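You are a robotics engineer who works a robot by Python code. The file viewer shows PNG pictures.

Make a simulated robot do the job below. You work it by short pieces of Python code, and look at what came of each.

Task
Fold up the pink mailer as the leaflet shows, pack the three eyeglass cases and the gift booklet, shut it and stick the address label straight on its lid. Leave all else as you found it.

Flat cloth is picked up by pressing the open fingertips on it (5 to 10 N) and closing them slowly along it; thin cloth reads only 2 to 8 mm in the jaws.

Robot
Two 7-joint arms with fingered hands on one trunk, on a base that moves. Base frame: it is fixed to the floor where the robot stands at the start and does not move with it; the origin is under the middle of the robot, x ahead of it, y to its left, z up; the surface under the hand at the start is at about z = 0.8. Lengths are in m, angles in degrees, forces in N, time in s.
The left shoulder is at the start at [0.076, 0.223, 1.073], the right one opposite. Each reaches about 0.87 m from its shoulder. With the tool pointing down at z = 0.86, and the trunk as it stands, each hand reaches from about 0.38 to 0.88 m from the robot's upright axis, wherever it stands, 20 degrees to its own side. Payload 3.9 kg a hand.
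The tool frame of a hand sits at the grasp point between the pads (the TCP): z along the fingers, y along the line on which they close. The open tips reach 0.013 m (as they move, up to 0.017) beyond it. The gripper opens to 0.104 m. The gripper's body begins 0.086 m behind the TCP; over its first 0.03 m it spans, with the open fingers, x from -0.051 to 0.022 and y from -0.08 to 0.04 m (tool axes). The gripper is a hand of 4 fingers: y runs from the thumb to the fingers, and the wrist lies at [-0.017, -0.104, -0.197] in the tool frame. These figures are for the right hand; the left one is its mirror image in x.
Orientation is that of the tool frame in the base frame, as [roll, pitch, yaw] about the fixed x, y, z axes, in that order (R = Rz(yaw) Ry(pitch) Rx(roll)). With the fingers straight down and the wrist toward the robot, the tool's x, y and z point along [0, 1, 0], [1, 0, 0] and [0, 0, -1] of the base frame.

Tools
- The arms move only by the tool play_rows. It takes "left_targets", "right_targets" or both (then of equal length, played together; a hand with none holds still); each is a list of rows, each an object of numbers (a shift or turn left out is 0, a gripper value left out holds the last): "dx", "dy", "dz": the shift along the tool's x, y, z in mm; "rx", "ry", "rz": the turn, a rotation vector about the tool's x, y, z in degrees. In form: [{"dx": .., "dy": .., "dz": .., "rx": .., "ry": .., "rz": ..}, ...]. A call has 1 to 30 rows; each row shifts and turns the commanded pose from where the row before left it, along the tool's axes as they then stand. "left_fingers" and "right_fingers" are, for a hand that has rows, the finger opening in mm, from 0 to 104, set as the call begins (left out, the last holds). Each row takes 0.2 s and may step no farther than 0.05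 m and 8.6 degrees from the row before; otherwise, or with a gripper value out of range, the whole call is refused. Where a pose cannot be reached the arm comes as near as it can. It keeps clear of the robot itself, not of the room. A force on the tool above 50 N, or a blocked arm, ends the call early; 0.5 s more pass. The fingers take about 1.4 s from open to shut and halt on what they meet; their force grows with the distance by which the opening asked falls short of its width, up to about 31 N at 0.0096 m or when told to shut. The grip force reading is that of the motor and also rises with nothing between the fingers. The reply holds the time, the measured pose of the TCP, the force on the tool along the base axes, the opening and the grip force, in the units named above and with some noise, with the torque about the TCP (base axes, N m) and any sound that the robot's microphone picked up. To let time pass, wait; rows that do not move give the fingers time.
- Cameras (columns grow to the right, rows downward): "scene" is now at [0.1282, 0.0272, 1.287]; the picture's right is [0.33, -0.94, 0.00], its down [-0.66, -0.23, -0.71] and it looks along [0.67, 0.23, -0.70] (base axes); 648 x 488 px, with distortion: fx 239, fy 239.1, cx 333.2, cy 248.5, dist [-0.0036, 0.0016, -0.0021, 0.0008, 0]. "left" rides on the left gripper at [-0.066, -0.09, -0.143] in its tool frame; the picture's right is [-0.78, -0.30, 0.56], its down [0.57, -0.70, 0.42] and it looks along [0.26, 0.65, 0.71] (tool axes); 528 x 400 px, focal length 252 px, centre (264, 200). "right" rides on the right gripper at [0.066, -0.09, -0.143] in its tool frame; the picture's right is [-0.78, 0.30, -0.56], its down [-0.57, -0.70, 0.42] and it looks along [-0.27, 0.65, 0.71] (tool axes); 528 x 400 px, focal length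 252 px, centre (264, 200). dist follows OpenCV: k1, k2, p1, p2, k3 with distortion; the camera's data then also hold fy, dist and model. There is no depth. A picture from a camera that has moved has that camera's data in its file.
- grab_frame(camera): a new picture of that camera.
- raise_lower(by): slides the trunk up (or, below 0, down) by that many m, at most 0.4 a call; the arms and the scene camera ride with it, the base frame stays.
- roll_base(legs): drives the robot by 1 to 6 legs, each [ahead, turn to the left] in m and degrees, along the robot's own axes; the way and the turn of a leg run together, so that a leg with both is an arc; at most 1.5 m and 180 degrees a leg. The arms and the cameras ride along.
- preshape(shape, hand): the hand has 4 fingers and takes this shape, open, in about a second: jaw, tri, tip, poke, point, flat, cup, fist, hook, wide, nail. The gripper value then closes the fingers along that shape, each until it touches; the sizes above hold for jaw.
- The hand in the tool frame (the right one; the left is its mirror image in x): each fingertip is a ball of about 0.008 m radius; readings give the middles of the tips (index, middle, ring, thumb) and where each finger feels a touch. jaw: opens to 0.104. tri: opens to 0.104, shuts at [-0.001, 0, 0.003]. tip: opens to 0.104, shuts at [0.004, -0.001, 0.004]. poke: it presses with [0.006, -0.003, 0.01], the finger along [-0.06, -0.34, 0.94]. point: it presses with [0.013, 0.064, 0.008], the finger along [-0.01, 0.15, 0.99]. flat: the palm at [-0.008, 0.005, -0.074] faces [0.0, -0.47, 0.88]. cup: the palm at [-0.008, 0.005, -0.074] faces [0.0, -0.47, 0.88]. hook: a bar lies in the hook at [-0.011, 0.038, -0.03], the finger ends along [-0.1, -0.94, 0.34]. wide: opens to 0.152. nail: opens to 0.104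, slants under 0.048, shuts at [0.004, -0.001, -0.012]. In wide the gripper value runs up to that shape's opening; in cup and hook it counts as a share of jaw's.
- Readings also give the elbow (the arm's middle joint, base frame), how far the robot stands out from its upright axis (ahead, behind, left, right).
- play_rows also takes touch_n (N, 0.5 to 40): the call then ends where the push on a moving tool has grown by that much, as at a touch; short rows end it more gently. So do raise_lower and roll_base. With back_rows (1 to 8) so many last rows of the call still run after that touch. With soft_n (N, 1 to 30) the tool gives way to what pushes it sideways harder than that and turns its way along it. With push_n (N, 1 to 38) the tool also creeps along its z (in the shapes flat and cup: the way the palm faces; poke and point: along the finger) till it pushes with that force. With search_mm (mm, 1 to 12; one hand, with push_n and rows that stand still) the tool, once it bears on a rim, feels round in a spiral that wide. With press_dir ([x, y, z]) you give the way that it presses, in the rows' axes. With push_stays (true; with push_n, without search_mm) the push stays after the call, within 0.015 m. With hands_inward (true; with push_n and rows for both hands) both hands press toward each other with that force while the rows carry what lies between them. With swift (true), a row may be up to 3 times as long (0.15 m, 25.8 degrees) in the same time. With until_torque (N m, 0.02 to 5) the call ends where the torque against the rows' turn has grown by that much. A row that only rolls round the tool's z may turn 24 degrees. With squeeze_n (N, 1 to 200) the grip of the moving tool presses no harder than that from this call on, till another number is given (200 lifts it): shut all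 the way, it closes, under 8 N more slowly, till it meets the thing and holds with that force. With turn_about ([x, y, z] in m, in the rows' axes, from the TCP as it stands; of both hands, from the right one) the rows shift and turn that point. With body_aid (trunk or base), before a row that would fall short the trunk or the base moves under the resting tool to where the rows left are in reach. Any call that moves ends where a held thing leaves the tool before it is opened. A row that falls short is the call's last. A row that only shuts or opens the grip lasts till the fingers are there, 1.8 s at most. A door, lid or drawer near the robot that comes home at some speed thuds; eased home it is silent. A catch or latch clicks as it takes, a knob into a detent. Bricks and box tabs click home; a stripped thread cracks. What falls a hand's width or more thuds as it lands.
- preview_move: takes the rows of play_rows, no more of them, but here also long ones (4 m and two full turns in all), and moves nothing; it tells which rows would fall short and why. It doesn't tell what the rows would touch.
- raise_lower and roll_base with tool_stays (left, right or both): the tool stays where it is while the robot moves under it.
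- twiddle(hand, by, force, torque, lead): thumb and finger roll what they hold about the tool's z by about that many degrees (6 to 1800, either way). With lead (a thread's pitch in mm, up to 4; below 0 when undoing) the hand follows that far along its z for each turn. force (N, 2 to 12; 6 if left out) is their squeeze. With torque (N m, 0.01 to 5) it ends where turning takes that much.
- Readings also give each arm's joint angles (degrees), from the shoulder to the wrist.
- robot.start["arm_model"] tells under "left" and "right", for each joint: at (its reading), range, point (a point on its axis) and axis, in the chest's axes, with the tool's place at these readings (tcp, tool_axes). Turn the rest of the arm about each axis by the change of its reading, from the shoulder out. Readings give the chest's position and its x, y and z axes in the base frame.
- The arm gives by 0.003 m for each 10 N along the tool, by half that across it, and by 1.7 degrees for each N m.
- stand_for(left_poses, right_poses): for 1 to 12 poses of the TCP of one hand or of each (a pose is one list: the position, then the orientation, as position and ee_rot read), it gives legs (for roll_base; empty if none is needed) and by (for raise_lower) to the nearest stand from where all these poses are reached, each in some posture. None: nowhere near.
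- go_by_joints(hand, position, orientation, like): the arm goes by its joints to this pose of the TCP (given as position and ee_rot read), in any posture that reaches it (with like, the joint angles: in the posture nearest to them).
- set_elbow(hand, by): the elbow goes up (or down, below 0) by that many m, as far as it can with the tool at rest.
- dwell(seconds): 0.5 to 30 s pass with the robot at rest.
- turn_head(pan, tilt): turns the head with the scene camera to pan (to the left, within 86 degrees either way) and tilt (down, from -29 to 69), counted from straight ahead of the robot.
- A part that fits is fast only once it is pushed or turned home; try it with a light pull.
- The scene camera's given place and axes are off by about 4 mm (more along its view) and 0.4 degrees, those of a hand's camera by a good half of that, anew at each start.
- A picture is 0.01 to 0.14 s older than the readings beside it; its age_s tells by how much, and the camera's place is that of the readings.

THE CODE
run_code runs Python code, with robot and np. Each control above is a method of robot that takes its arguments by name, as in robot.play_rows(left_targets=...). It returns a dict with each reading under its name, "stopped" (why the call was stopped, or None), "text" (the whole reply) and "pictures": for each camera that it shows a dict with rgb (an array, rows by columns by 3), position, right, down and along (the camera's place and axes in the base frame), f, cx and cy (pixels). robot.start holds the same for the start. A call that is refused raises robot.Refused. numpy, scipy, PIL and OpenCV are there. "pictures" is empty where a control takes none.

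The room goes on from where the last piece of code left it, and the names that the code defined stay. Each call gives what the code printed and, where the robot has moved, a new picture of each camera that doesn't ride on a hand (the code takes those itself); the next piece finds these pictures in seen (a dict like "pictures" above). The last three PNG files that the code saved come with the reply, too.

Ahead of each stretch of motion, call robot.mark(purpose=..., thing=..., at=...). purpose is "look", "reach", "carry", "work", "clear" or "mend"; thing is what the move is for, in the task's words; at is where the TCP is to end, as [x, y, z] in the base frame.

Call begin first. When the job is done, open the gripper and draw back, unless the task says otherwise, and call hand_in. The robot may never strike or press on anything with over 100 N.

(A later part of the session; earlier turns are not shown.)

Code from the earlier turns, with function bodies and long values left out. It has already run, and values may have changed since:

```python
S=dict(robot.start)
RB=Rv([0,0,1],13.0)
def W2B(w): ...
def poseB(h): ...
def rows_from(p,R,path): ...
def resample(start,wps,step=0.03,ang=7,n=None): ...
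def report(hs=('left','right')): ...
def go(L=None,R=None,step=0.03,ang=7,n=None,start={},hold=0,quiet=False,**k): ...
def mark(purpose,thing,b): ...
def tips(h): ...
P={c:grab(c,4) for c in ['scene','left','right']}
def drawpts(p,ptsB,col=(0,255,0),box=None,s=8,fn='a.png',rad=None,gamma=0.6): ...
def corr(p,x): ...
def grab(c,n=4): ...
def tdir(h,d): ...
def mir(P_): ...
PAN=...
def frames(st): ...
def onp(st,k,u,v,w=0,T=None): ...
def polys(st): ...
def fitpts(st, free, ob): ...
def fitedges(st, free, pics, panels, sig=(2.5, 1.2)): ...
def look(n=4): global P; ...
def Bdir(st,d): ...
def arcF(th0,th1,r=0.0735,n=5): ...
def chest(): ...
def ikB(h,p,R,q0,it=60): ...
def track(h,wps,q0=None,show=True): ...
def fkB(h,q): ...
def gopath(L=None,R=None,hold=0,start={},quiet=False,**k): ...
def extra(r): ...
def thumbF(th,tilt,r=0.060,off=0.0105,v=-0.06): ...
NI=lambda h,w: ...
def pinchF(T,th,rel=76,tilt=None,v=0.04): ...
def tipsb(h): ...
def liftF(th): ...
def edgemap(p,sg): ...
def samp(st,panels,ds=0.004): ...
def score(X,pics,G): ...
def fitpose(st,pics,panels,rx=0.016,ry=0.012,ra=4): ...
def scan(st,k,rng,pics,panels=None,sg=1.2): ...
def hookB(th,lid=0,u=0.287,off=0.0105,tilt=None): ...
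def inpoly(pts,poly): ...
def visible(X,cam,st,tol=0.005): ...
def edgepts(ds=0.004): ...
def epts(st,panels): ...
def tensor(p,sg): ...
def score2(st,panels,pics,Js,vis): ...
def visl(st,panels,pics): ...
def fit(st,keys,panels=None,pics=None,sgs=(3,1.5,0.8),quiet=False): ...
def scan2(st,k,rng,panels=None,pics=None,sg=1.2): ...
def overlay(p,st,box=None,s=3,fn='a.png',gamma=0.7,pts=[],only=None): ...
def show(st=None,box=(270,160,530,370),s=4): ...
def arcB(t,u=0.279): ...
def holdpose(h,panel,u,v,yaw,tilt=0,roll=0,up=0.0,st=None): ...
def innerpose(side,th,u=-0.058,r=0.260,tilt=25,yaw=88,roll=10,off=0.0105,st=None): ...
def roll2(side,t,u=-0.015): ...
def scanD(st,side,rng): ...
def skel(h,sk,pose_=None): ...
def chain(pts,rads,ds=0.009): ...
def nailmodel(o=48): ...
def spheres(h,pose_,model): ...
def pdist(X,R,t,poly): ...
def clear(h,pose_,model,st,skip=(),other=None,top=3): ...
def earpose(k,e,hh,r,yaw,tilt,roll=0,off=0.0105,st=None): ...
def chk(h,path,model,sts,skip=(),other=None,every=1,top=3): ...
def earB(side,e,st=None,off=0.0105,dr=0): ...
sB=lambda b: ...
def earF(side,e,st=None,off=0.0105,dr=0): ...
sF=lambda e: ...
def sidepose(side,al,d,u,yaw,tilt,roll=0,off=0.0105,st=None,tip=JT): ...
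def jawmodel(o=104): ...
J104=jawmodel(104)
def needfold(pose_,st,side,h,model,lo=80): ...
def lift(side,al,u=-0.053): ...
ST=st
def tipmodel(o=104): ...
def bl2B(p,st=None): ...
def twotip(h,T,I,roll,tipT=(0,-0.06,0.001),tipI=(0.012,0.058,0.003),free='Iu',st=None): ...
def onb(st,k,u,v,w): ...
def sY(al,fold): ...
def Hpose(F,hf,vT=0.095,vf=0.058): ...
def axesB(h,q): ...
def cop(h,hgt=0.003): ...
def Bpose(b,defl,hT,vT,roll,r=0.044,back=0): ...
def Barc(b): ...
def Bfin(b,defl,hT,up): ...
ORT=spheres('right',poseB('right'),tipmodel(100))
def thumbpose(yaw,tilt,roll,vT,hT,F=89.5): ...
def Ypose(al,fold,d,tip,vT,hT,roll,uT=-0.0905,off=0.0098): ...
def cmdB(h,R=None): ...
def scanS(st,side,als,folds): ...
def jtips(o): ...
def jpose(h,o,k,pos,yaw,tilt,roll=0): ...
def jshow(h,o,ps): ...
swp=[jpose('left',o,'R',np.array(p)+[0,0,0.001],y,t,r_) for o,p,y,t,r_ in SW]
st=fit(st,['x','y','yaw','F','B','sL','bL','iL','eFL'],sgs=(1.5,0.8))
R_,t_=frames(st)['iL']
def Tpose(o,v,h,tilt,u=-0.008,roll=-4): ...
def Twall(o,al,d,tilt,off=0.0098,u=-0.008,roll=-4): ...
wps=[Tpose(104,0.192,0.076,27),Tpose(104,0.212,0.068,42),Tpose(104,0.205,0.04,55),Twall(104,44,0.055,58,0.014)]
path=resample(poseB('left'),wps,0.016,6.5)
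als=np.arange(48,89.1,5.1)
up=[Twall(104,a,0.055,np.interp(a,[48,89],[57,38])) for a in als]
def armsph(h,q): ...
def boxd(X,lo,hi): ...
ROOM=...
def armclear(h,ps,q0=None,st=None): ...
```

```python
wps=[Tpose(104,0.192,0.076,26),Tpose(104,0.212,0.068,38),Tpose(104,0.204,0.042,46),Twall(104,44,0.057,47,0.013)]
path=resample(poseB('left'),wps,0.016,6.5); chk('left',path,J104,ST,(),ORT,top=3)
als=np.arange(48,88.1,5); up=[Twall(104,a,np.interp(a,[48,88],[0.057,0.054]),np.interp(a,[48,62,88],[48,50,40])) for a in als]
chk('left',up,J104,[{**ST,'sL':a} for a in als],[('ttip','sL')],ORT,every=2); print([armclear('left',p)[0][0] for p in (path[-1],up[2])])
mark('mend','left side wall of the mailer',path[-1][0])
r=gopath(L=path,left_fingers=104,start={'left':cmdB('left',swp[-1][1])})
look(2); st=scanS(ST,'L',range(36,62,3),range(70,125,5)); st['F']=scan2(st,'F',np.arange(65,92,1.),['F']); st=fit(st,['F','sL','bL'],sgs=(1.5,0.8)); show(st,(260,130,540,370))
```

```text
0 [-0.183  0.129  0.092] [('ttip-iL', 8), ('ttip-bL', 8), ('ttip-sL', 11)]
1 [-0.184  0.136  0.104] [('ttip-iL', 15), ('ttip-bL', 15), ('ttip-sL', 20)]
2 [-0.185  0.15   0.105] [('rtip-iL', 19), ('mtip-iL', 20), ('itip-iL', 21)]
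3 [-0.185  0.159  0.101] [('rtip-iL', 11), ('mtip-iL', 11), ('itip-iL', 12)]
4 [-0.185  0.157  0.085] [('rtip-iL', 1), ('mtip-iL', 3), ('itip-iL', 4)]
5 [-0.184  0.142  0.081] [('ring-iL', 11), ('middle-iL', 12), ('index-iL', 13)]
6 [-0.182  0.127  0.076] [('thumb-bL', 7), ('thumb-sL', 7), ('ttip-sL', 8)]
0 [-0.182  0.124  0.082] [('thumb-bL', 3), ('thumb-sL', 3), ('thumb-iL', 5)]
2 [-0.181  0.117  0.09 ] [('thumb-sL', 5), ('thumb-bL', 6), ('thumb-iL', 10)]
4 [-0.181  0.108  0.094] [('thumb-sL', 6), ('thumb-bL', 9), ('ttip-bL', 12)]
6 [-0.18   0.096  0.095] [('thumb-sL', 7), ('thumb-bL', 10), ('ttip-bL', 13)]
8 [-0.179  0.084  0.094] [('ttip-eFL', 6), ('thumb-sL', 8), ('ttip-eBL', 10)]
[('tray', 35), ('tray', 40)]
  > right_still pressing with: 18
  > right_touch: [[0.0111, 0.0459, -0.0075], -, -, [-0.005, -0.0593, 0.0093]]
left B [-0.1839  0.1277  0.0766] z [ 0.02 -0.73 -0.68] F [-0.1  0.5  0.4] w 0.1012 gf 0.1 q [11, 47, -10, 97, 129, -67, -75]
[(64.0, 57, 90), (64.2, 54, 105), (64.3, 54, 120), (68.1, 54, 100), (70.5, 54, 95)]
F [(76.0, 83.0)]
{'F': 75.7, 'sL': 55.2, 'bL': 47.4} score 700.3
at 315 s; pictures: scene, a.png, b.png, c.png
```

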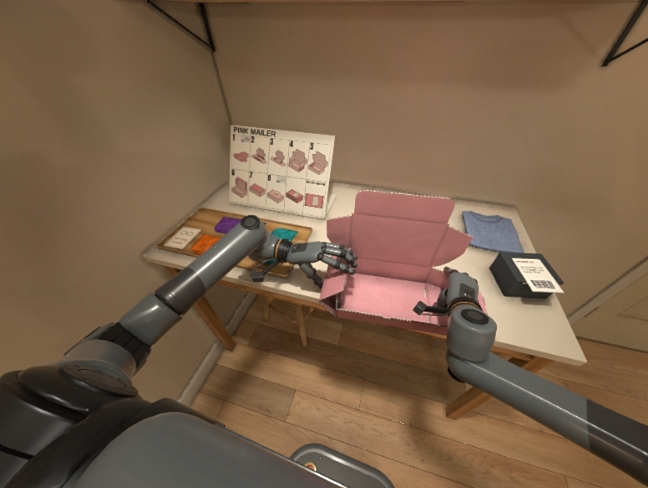

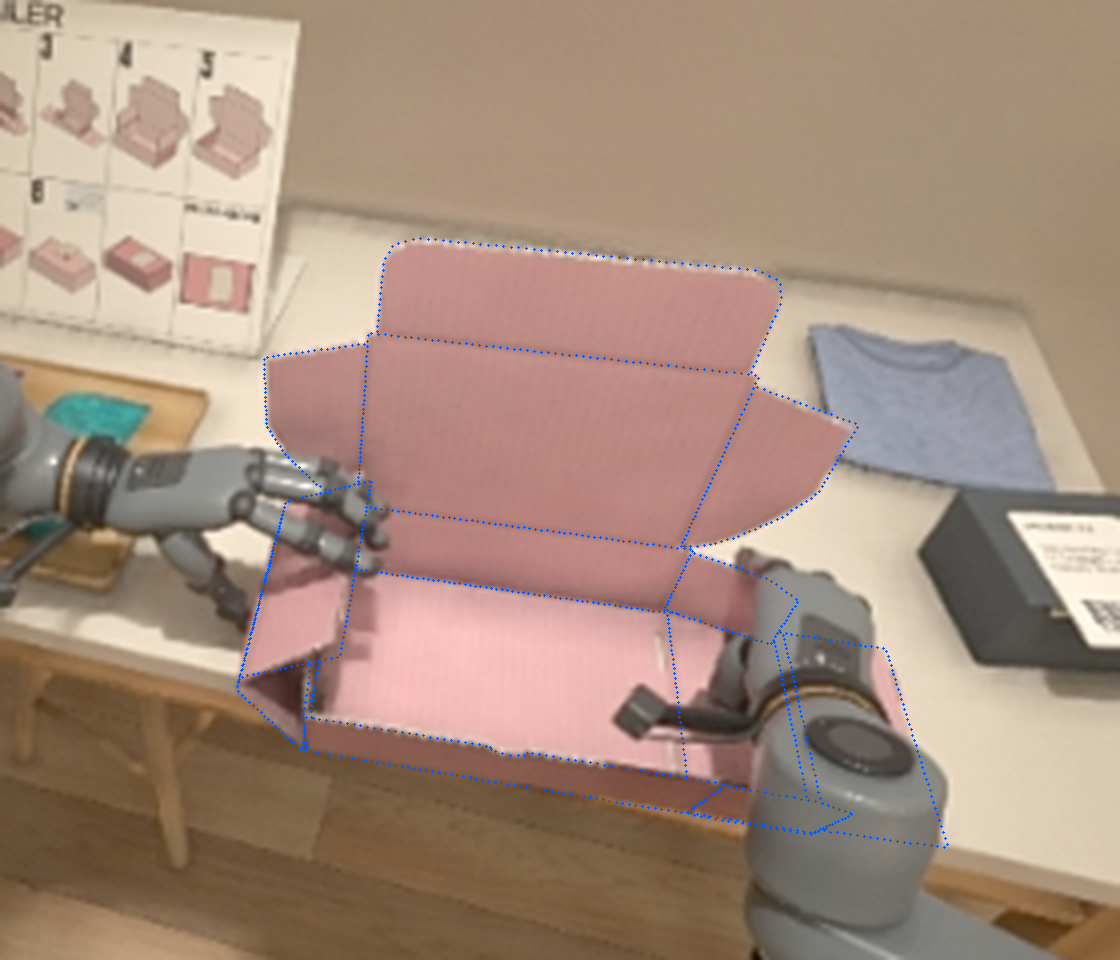

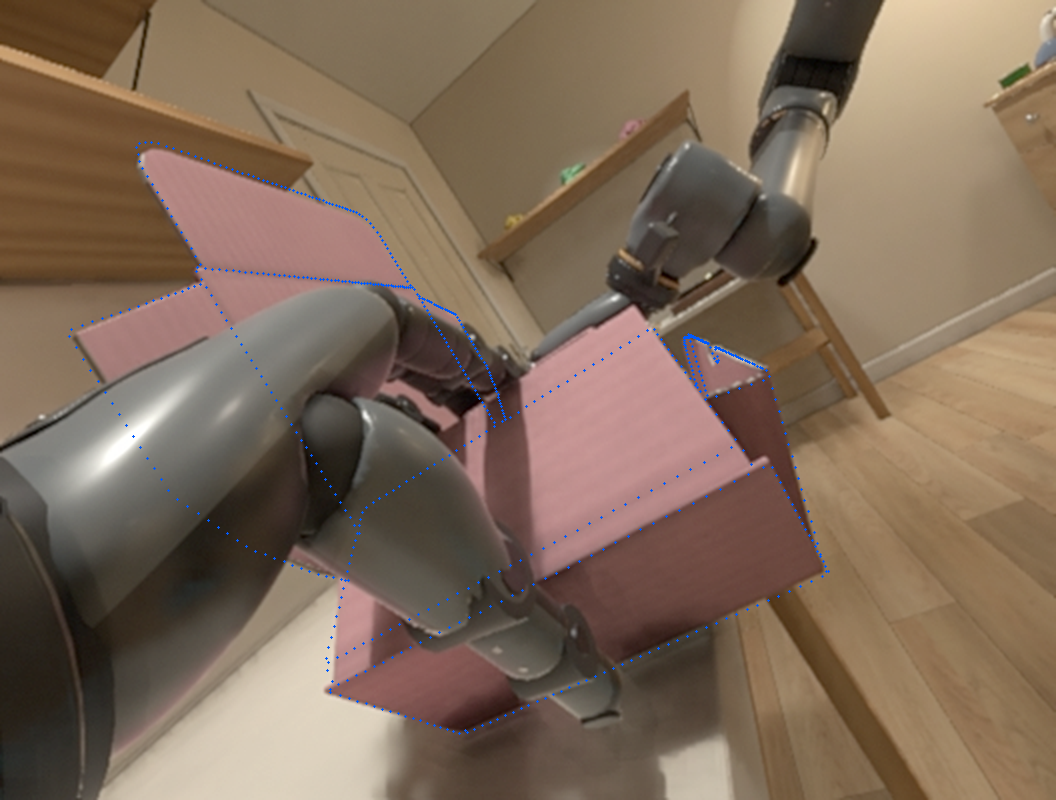

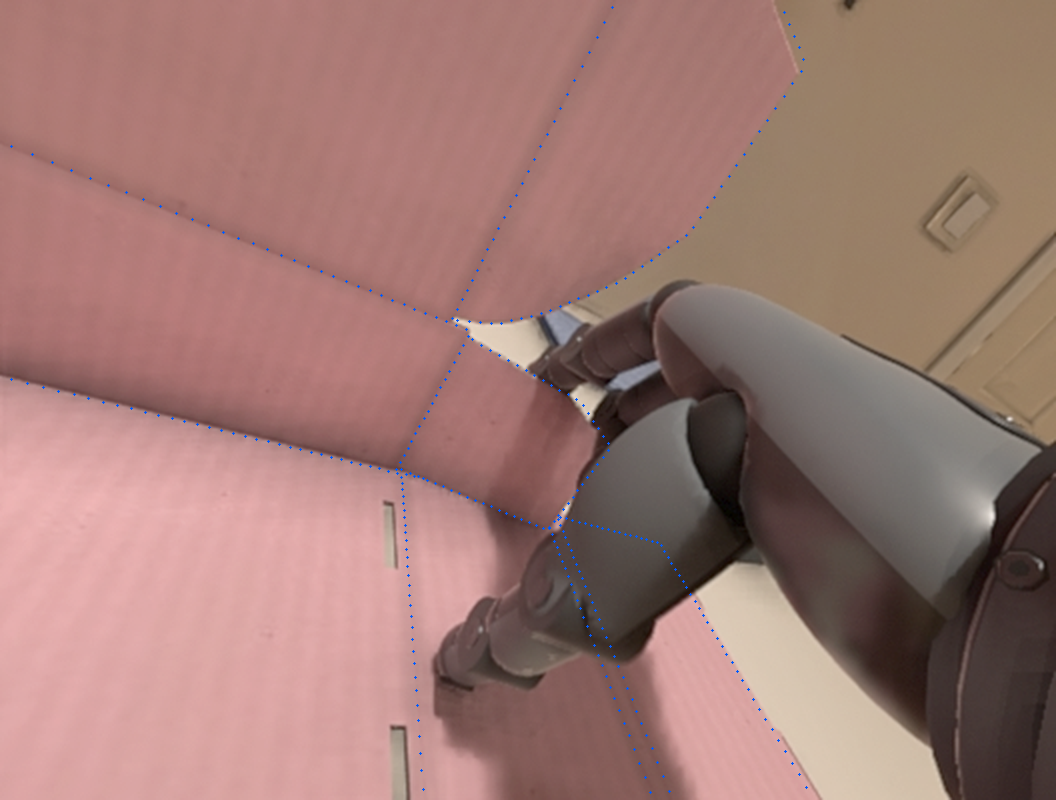

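```python
ST.update(F=76,sL=55,bL=46,iL=46)
als=np.arange(50,88.1,4.75); up=[Twall(104,a,np.interp(a,[48,88],[0.057,0.054]),np.interp(a,[48,62,88],[49,49,36])) for a in als]
mark('work','left side wall of the mailer',up[-1][0])
r=gopath(L=up,hold=1); print(tipsb('left')); report(['right'])
look(2); st=dict(ST); st['F']=scan2(st,'F',np.arange(65,92,1.),['F']); st=scanS(st,'L',range(76,95,3),range(70,125,5)); st=fit(st,['x','y','yaw','F','sL','bL'],sgs=(1.5,0.8)); show(st,(260,130,540,370))
```

```text
> left_touch: [-, -, -, [0.0003, -0.0546, 0.0045]]
  > right_still pressing with: 18
  > right_touch: [[0.0109, 0.0459, -0.008], -, -, [-0.0054, -0.0577, 0.0093]]
left B [-0.1766  0.0822  0.0916] z [-0.   -0.59 -0.81] F [-0.3  1.3 -0.4] w 0.0957 gf 0.0 q [19, 51, -19, 106, 117, -59, -60]
[[-0.0126  0.0408  0.1236]
 [ 0.0099  0.039   0.1229]
 [ 0.0341  0.0412  0.124 ]
 [-0.0057  0.1387  0.0544]]
right B [-0.1227 -0.158   0.0385] z [ 0.49  0.06 -0.87] F [-1.5 -2.5 18.2] w 0.0855 gf 0.1 q [34, 56, -70, 114, -18, -65, 109]
F [(77.0, 82.1)]
[(68.1, 88, 75), (68.6, 85, 80), (71.6, 85, 75), (74.8, 88, 70), (76.3, 85, 70)]
{'x': -0.1645, 'y': -0.0088, 'yaw': 5.2, 'F': 75.7, 'sL': 84.1, 'bL': 36.1} score 663.7
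at 321 s; pictures: scene, a.png, b.png, c.png
```

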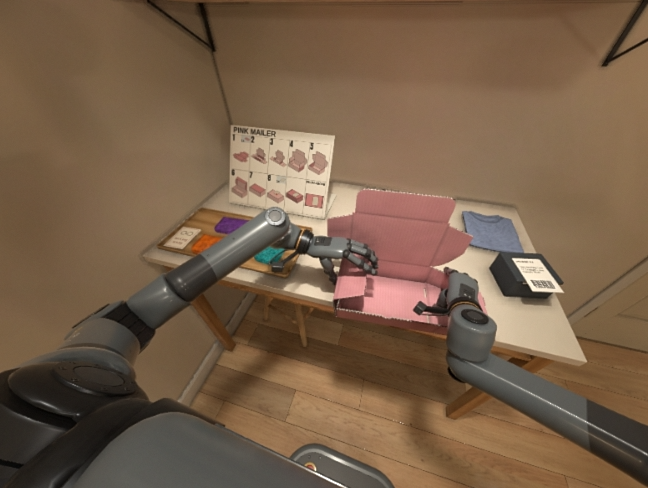

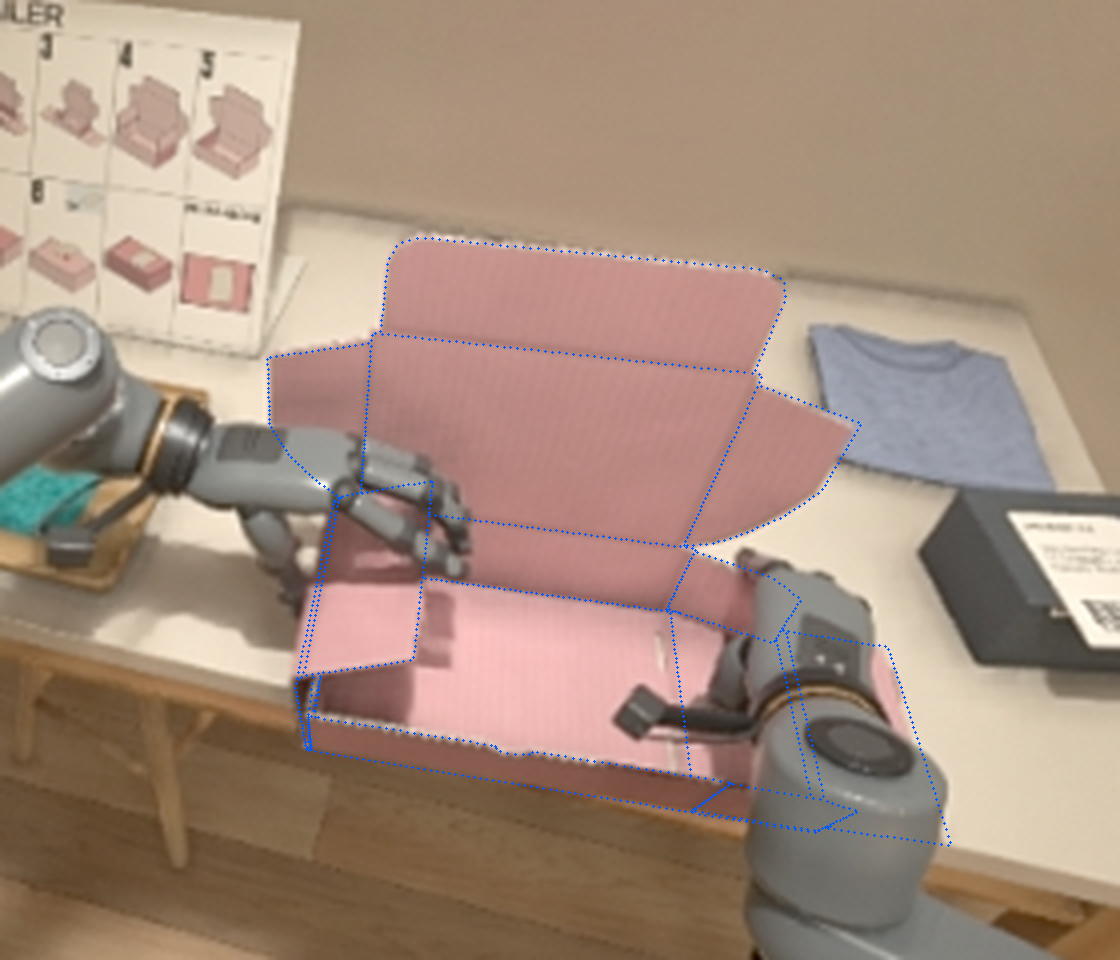

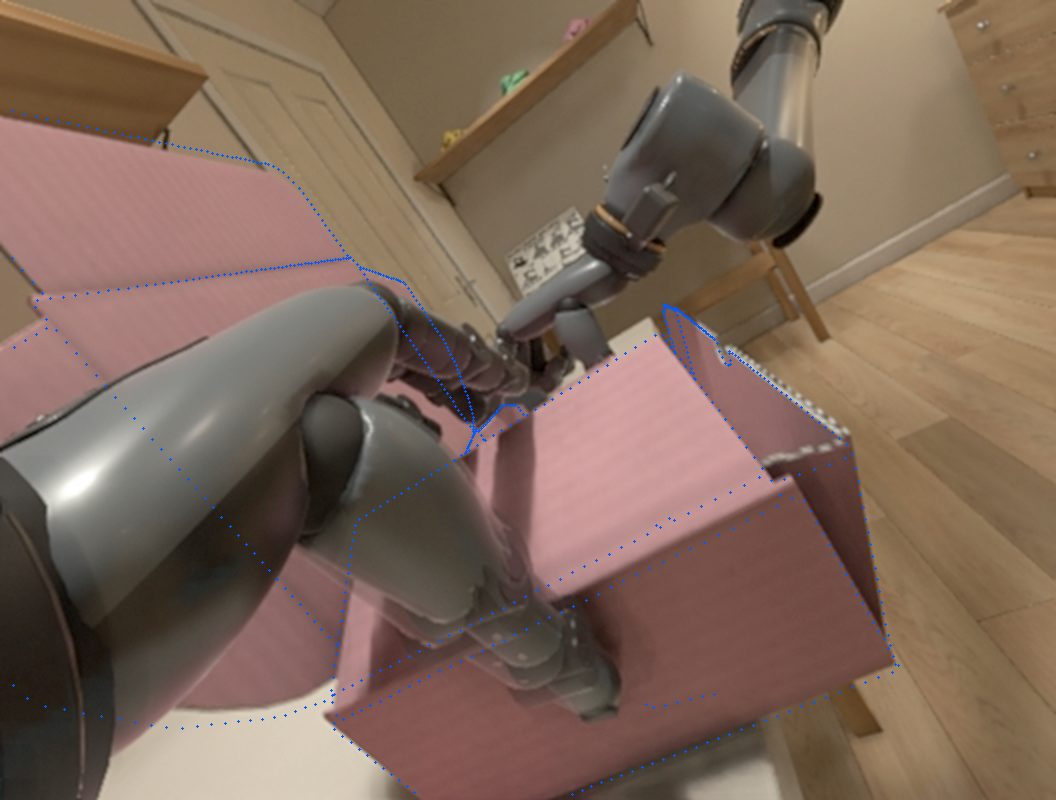

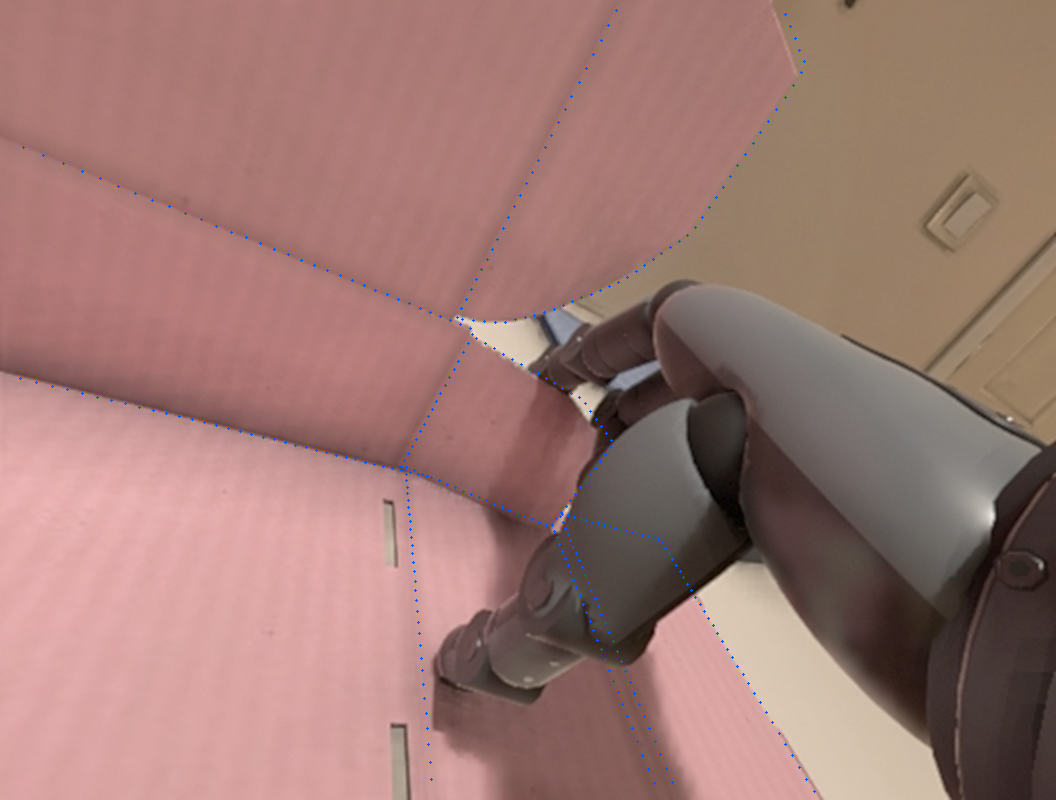

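```python
ST.update(x=-0.165,y=-0.008,yaw=5.1,F=76,sL=85,bL=37,iL=37)
last=poseB('left')
mark('work','left inner panel of the mailer',Tpose(60,0.135,0.053,14)[0])
for o,t in ((88,35),(74,33),(60,29)):
    tp=Tpose(o,0.138,0.054,t); r=gopath(L=[tp],start={'left':last},left_fingers=o,quiet=True); last=tp
    print(o,np.round(np.array(S['left_force'])@RB,1),S['left_grip_width'],S['left_gripper_force'],tipsb('left')[[1,3]].tolist())
path=[Tpose(60,0.136,0.054,24),Tpose(60,0.135,0.054,19),Tpose(60,0.1345,0.053,14)]
r=gopath(L=path,start={'left':last},hold=2); last=path[-1]; print(tipsb('left')); report(['right'])
look(2); st=dict(ST); st['F']=scan2(st,'F',np.arange(65,95,1.),['F']); st=scanS(st,'L',range(79,98,3),range(80,125,5)); st=fit(st,['x','y','yaw','F','sL','bL'],sgs=(1.5,0.8)); show(st,(260,130,540,370))
```

```text
88 [-1.   1.6  0.4] 0.0925 14.5 [[0.0061, 0.0499, 0.1114], [-0.0084, 0.1402, 0.0493]]
74 [-2.5  7.9  0.1] 0.0827 31.5 [[0.0047, 0.0685, 0.0967], [-0.0084, 0.1451, 0.0499]]
60 [ 0.8  3.6 -0.3] 0.0796 31.1 [[0.0052, 0.0694, 0.0856], [-0.0084, 0.1456, 0.0455]]
  > left_mean force: [-1.77, 5.5, 0.32]
  > left_touch: [[-0.0105, 0.0409, -0.0074], [0.0111, 0.0413, -0.0062], [0.0335, 0.0444, -0.0065], [-0.0012, -0.0377, 0.0045]]
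  > right_mean force: [-1.32, -2.93, 17.64]
  > right_still pressing with: 18
  > right_touch: [[0.0119, 0.0455, -0.0091], -, -, [-0.0061, -0.0577, 0.01]]
left B [-0.1815  0.092   0.062 ] z [-0.05 -0.24 -0.97] F [-0.5  5.4  1.1] w 0.077 gf 31.2 q [29, 57, -33, 110, 100, -61, -43]
[[-0.0178  0.0564  0.0676]
 [ 0.0033  0.0609  0.0659]
 [ 0.0279  0.0568  0.0705]
 [-0.0098  0.1414  0.0486]]
right B [-0.1226 -0.1581  0.0383] z [ 0.49  0.06 -0.87] F [-1.6 -3.1 17.4] w 0.0855 gf 0.1 q [34, 56, -70, 114, -18, -65, 109]
F [(88.0, 86.3)]
[(60.4, 79, 120), (66.4, 79, 115), (67.6, 79, 110), (67.7, 79, 105), (69.0, 79, 100)]
{'x': -0.164, 'y': -0.0097, 'yaw': 5.2, 'F': 87.9, 'sL': 76.2, 'bL': 51.9} score 724.9
at 328 s; pictures: scene, a.png, b.png, c.png
```

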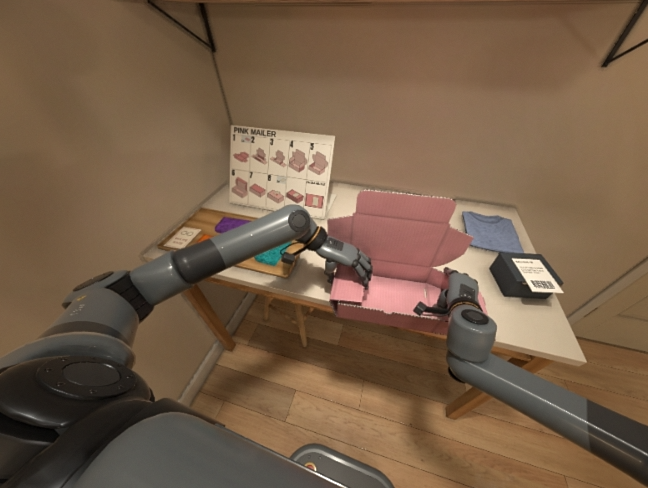

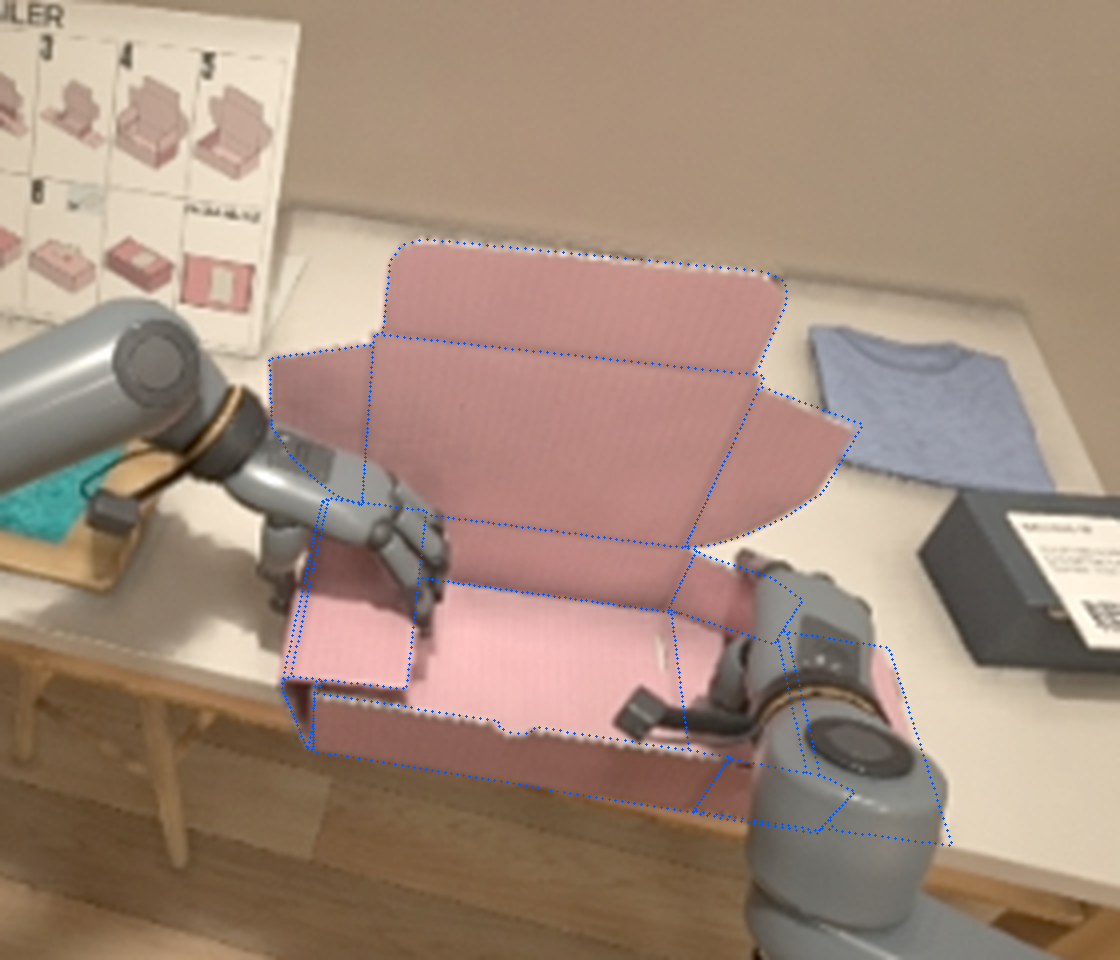

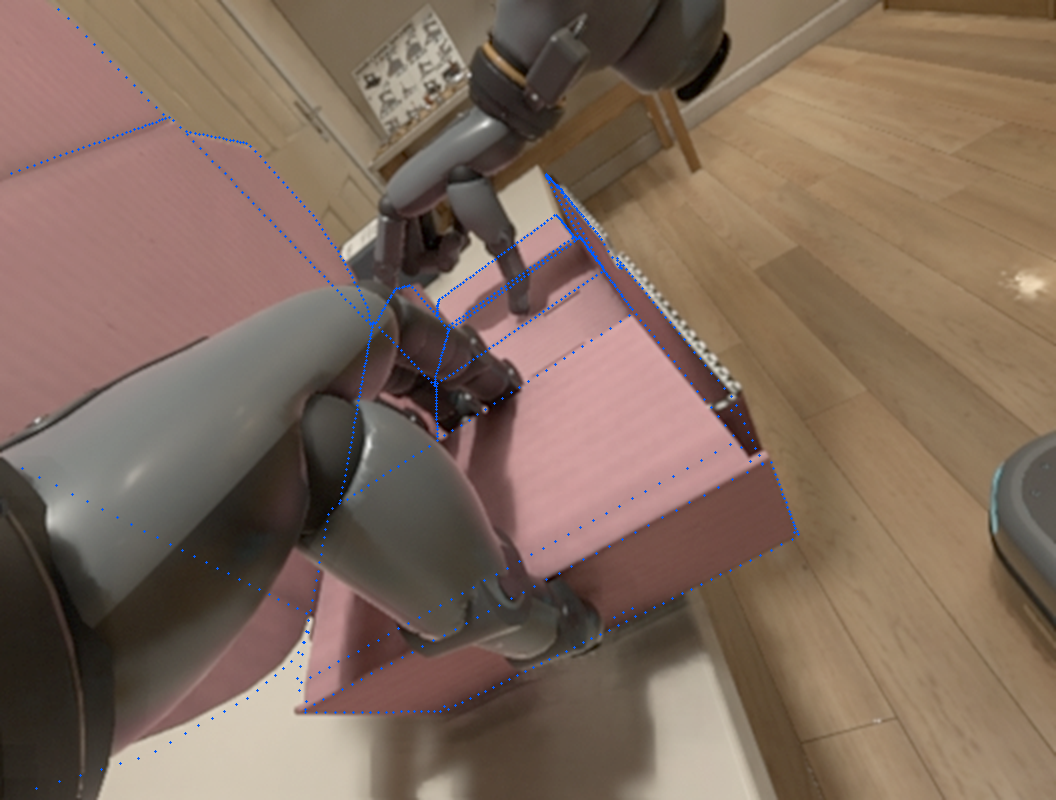

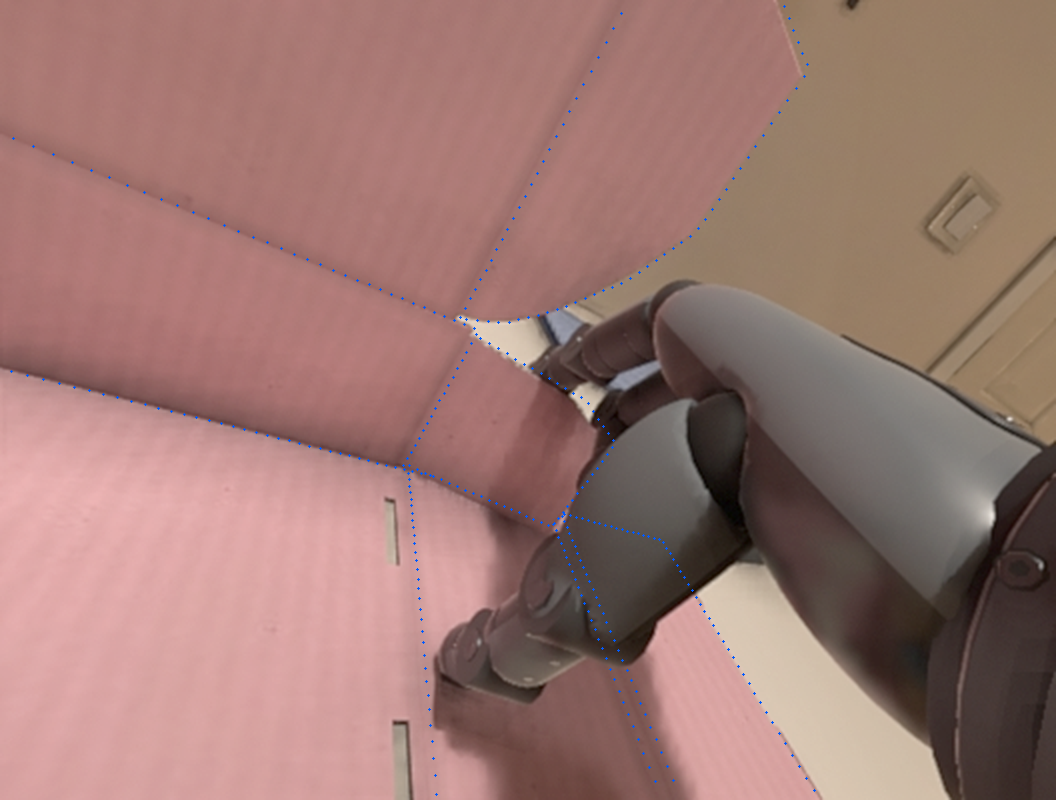

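```python
look(4)
ST.update(st)
show(ST)
report(); print(tipsb('left')); print(tipsb('right'))
print(S['text'][:3000])
```

```text
left B [-0.1815  0.092   0.062 ] z [-0.05 -0.24 -0.97] F [-0.5  5.4  1.1] w 0.077 gf 31.2 q [29, 57, -33, 110, 100, -61, -43]
right B [-0.1226 -0.1581  0.0383] z [ 0.49  0.06 -0.87] F [-1.6 -3.1 17.4] w 0.0855 gf 0.1 q [34, 56, -70, 114, -18, -65, 109]
[[-0.0185  0.0583  0.0676]
 [ 0.0026  0.0627  0.0659]
 [ 0.0271  0.0585  0.0705]
 [-0.0104  0.1432  0.0486]]
[[ 0.0802 -0.1595  0.0645]
 [-0.0003 -0.1624  0.0746]
 [-0.0124 -0.1779  0.0774]
 [-0.0148 -0.1324  0.0128]]
t: 325.6
left_position: [0.4729, 0.1803, 0.862]
left_ee_rot: [166.4, 4.3, 18.0]
left_force: [-1.7, 5.2, 1.1]
left_mean force: [-1.77, 5.5, 0.32]
left_moment: [0.21, 0.25, 0.12]
left_grip_width: 0.077
left_gripper_force: 31.2
left_shape: jaw
left_fingertips: [[-0.0106, 0.0445, 0.0058], [0.0106, 0.0401, 0.0049], [0.0347, 0.0456, -0.0004], [-0.0014, -0.0424, 0.0037]]
left_touch: [[-0.0105, 0.0409, -0.0074], [0.0111, 0.0413, -0.0062], [0.0335, 0.0444, -0.0065], [-0.0012, -0.0377, 0.0045]]
left_joint angles: [29.2, 57.3, -32.7, 110.2, 100.3, -60.7, -42.8]
left_elbow: [0.1317, 0.4578, 1.0293]
right_position: [0.5865, -0.0501, 0.8383]
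right_ee_rot: [152.4, -10.1, 91.1]
right_force: [-0.9, -3.4, 17.4]
right_mean force: [-1.32, -2.93, 17.64]
right_still pressing with: 18
right_moment: [0.02, 0.58, 0.0]
right_grip_width: 0.0855
right_gripper_force: 0.1
right_shape: nail
right_fingertips: [[0.0123, 0.0579, 0.0027], [-0.012, -0.0028, -0.0455], [-0.0296, -0.0062, -0.054], [0.0012, -0.0531, 0.0017]]
right_touch: [[0.0119, 0.0455, -0.0091], -, -, [-0.0061, -0.0577, 0.01]]
right_joint angles: [33.9, 56.5, -70.3, 113.9, -18.3, -64.7, 109.0]
right_elbow: [0.278, -0.4066, 1.0217]
left joints allow a turn about the tool's z of: [150.0, -180.0]
trunk travel left (down, up): [-0.608, 0.332]
robot x, y, heading: [-0.0156, -0.0136, 9.2]
stands out: [0.651, 0.243, 0.525, 0.5]
chest position: [-0.0155, -0.0137, 1.1566]
chest axes: [[0.9873, 0.159, 0.0022], [-0.159, 0.9873, -0.0009], [-0.0024, 0.0005, 1.0]]
head pan, tilt: [19.1, 44.6]
at 335 s; pictures: a.png, b.png, c.png
```

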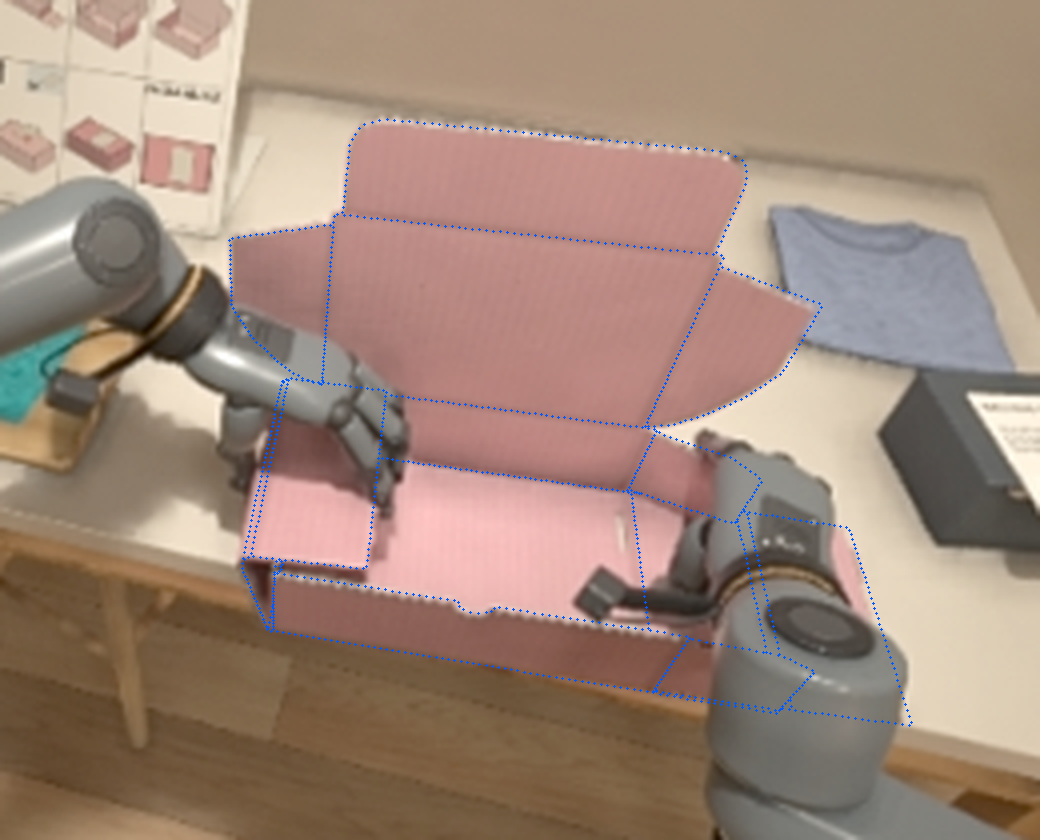

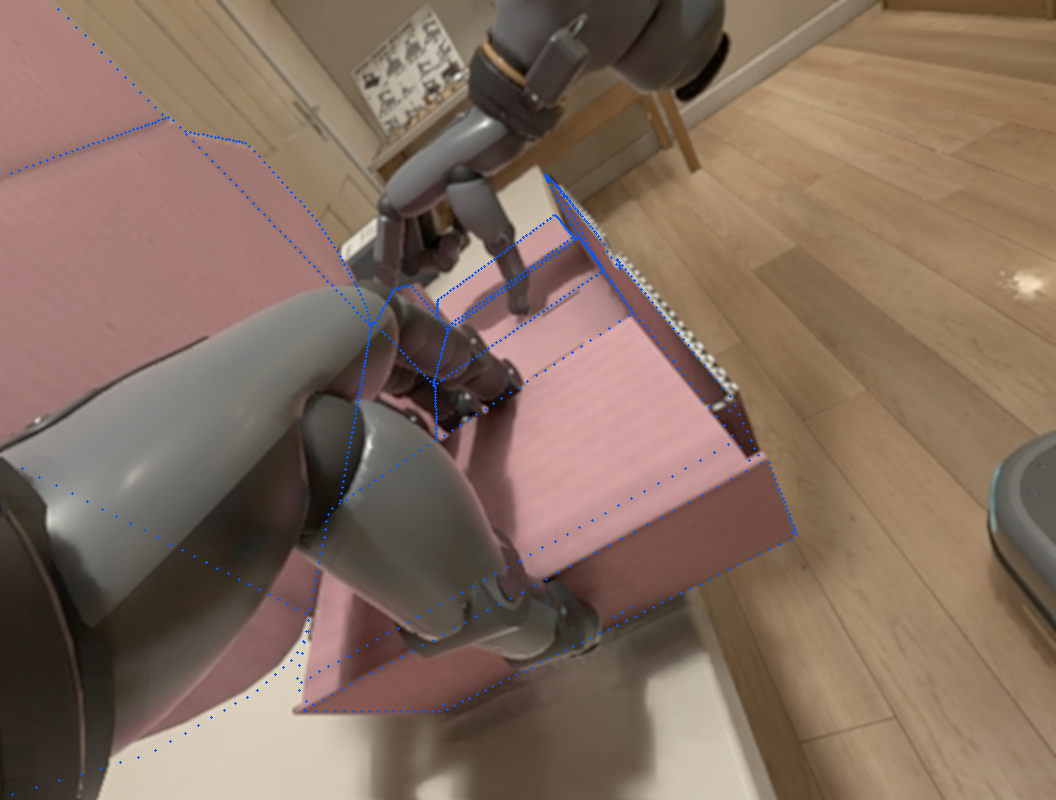

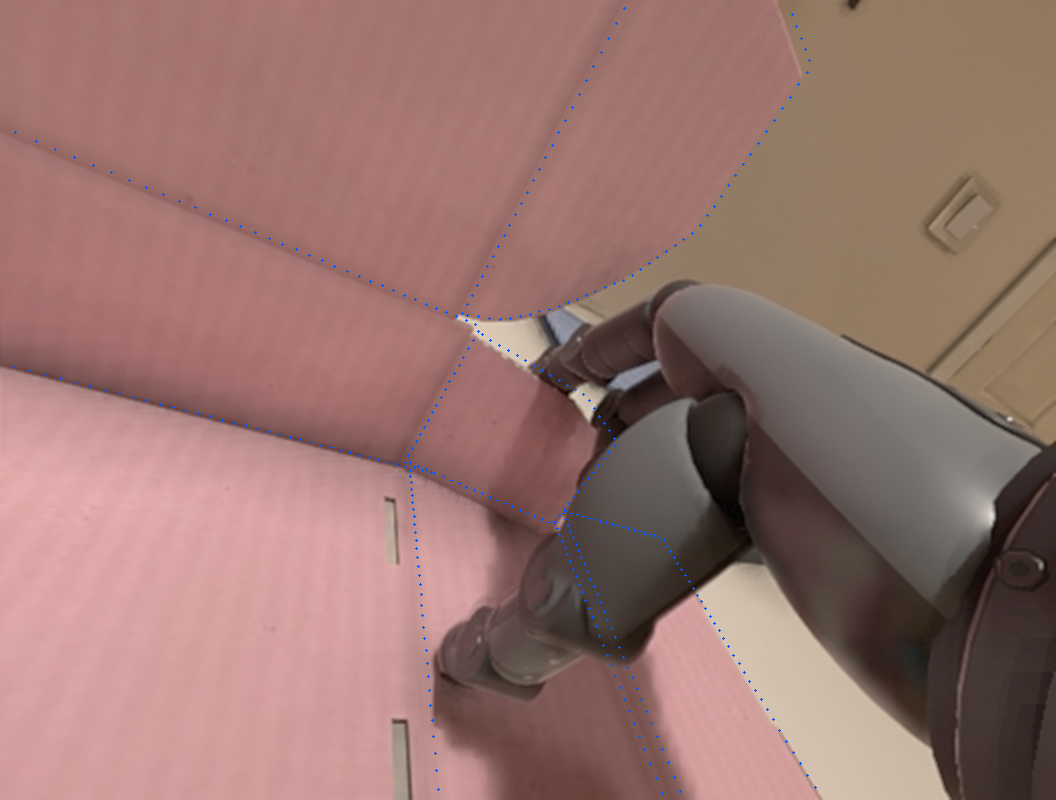

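```python
ST['y']=-0.0085
print(tipsb('left'))
p1=Tpose(94,0.140,0.050,38)
p2=Tpose(55,0.1338,0.053,36)
p3=Tpose(55,0.1338,0.052,3)
p4=Tpose(30,0.1338,0.045,0)
p5=Tpose(11,0.1338,0.038,0)
for o,p in ((94,p1),(55,p2),(55,p3),(30,p4),(11,p5)):
    print(o,jshow('left',o,p))
print(track('left',[p1,p2,p3,p4,p5],np.array(S['left_joint angles'])))
```

```text
[[-0.0186  0.0571  0.0676]
 [ 0.0025  0.0615  0.0659]
 [ 0.027   0.0573  0.0705]
 [-0.0105  0.142   0.0486]]
94 {'T': [-0.008, 0.14, 0.05], 'I': [-0.015, 0.054, 0.116], 'M': [0.008, 0.053, 0.114], 'R': [0.031, 0.056, 0.116]}
55 {'T': [-0.008, 0.134, 0.053], 'I': [-0.015, 0.076, 0.094], 'M': [0.006, 0.076, 0.092], 'R': [0.028, 0.078, 0.094]}
55 {'T': [-0.008, 0.134, 0.052], 'I': [-0.017, 0.064, 0.055], 'M': [0.003, 0.063, 0.053], 'R': [0.025, 0.064, 0.055]}
30 {'T': [-0.008, 0.134, 0.045], 'I': [-0.017, 0.088, 0.044], 'M': [0.003, 0.088, 0.042], 'R': [0.024, 0.088, 0.045]}
11 {'T': [-0.008, 0.134, 0.038], 'I': [-0.016, 0.106, 0.037], 'M': [0.003, 0.106, 0.035], 'R': [0.023, 0.106, 0.038]}
[-0.179  0.089  0.085] [13, 39, -9, 105, 108, -68, -59] marg 39 err 0.0 0.0 elbow [-0.51  0.4   0.14] wrist [-0.17  0.29  0.17]
[-0.18   0.097  0.075] [12, 37, -7, 105, 104, -72, -59] marg 39 err 0.0 0.0 elbow [-0.51  0.39  0.14] wrist [-0.17  0.3   0.17]
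[-0.181  0.089  0.056] [32, 52, -34, 110, 87, -70, -34] marg 33 err 0.0 0.0 elbow [-0.44  0.42  0.22] wrist [-0.16  0.21  0.24]
[-0.182  0.101  0.047] [35, 56, -39, 110, 89, -68, -34] marg 33 err 0.0 0.0 elbow [-0.44  0.43  0.24] wrist [-0.16  0.21  0.24]
[-0.183  0.11   0.04 ] [35, 58, -41, 110, 91, -66, -35] marg 33 err 0.0 0.0 elbow [-0.44  0.44  0.24] wrist [-0.16  0.22  0.23]
[ 35.22322618  57.98984842 -40.70295132 110.09822819  90.76645118
 -65.76642972 -35.48158748]
at 335 s; pictures: none, as the robot has not moved
```

```python
mark('mend','left side wall of the mailer: fingers onto the inner panel',p1[0])
r=go(L=[p1],start={'left':last},left_fingers=94,ang=7,hold=1)
last=p1
print(tipsb('left'), S['left_touch'])
look(3)
st=scanS(ST,'L',range(70,96,3),range(70,116,4))
st=fit(st,['sL','bL','F','x','y','yaw'],['floor','F','sL','iL','B','lid'])
show(st)
```

```text
> left_touch: [-, -, -, [-0.0006, -0.0505, 0.0046]]
  > right_still pressing with: 18
  > right_touch: [[0.0124, 0.0443, -0.0095], -, -, [-0.005, -0.057, 0.0098]]
left B [-0.1785  0.0895  0.0827] z [-0.   -0.62 -0.78] F [-0.3  1.1  0. ] w 0.0915 gf 0.0 q [17, 50, -18, 104, 120, -60, -64]
[[-0.015   0.0535  0.1141]
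 [ 0.0076  0.0537  0.1113]
 [ 0.0305  0.0549  0.1149]
 [-0.0082  0.1424  0.0464]] [None, None, None, [-0.0006, -0.0505, 0.0046]]
[(74.4, 82, 86), (74.6, 82, 82), (75.7, 85, 78), (81.5, 85, 74), (84.5, 82, 78)]
{'sL': 79.1, 'bL': 40.3, 'F': 92.3, 'x': -0.164, 'y': -0.0108, 'yaw': 5.0} score 312.3
at 341 s; pictures: scene, a.png, b.png, c.png
```

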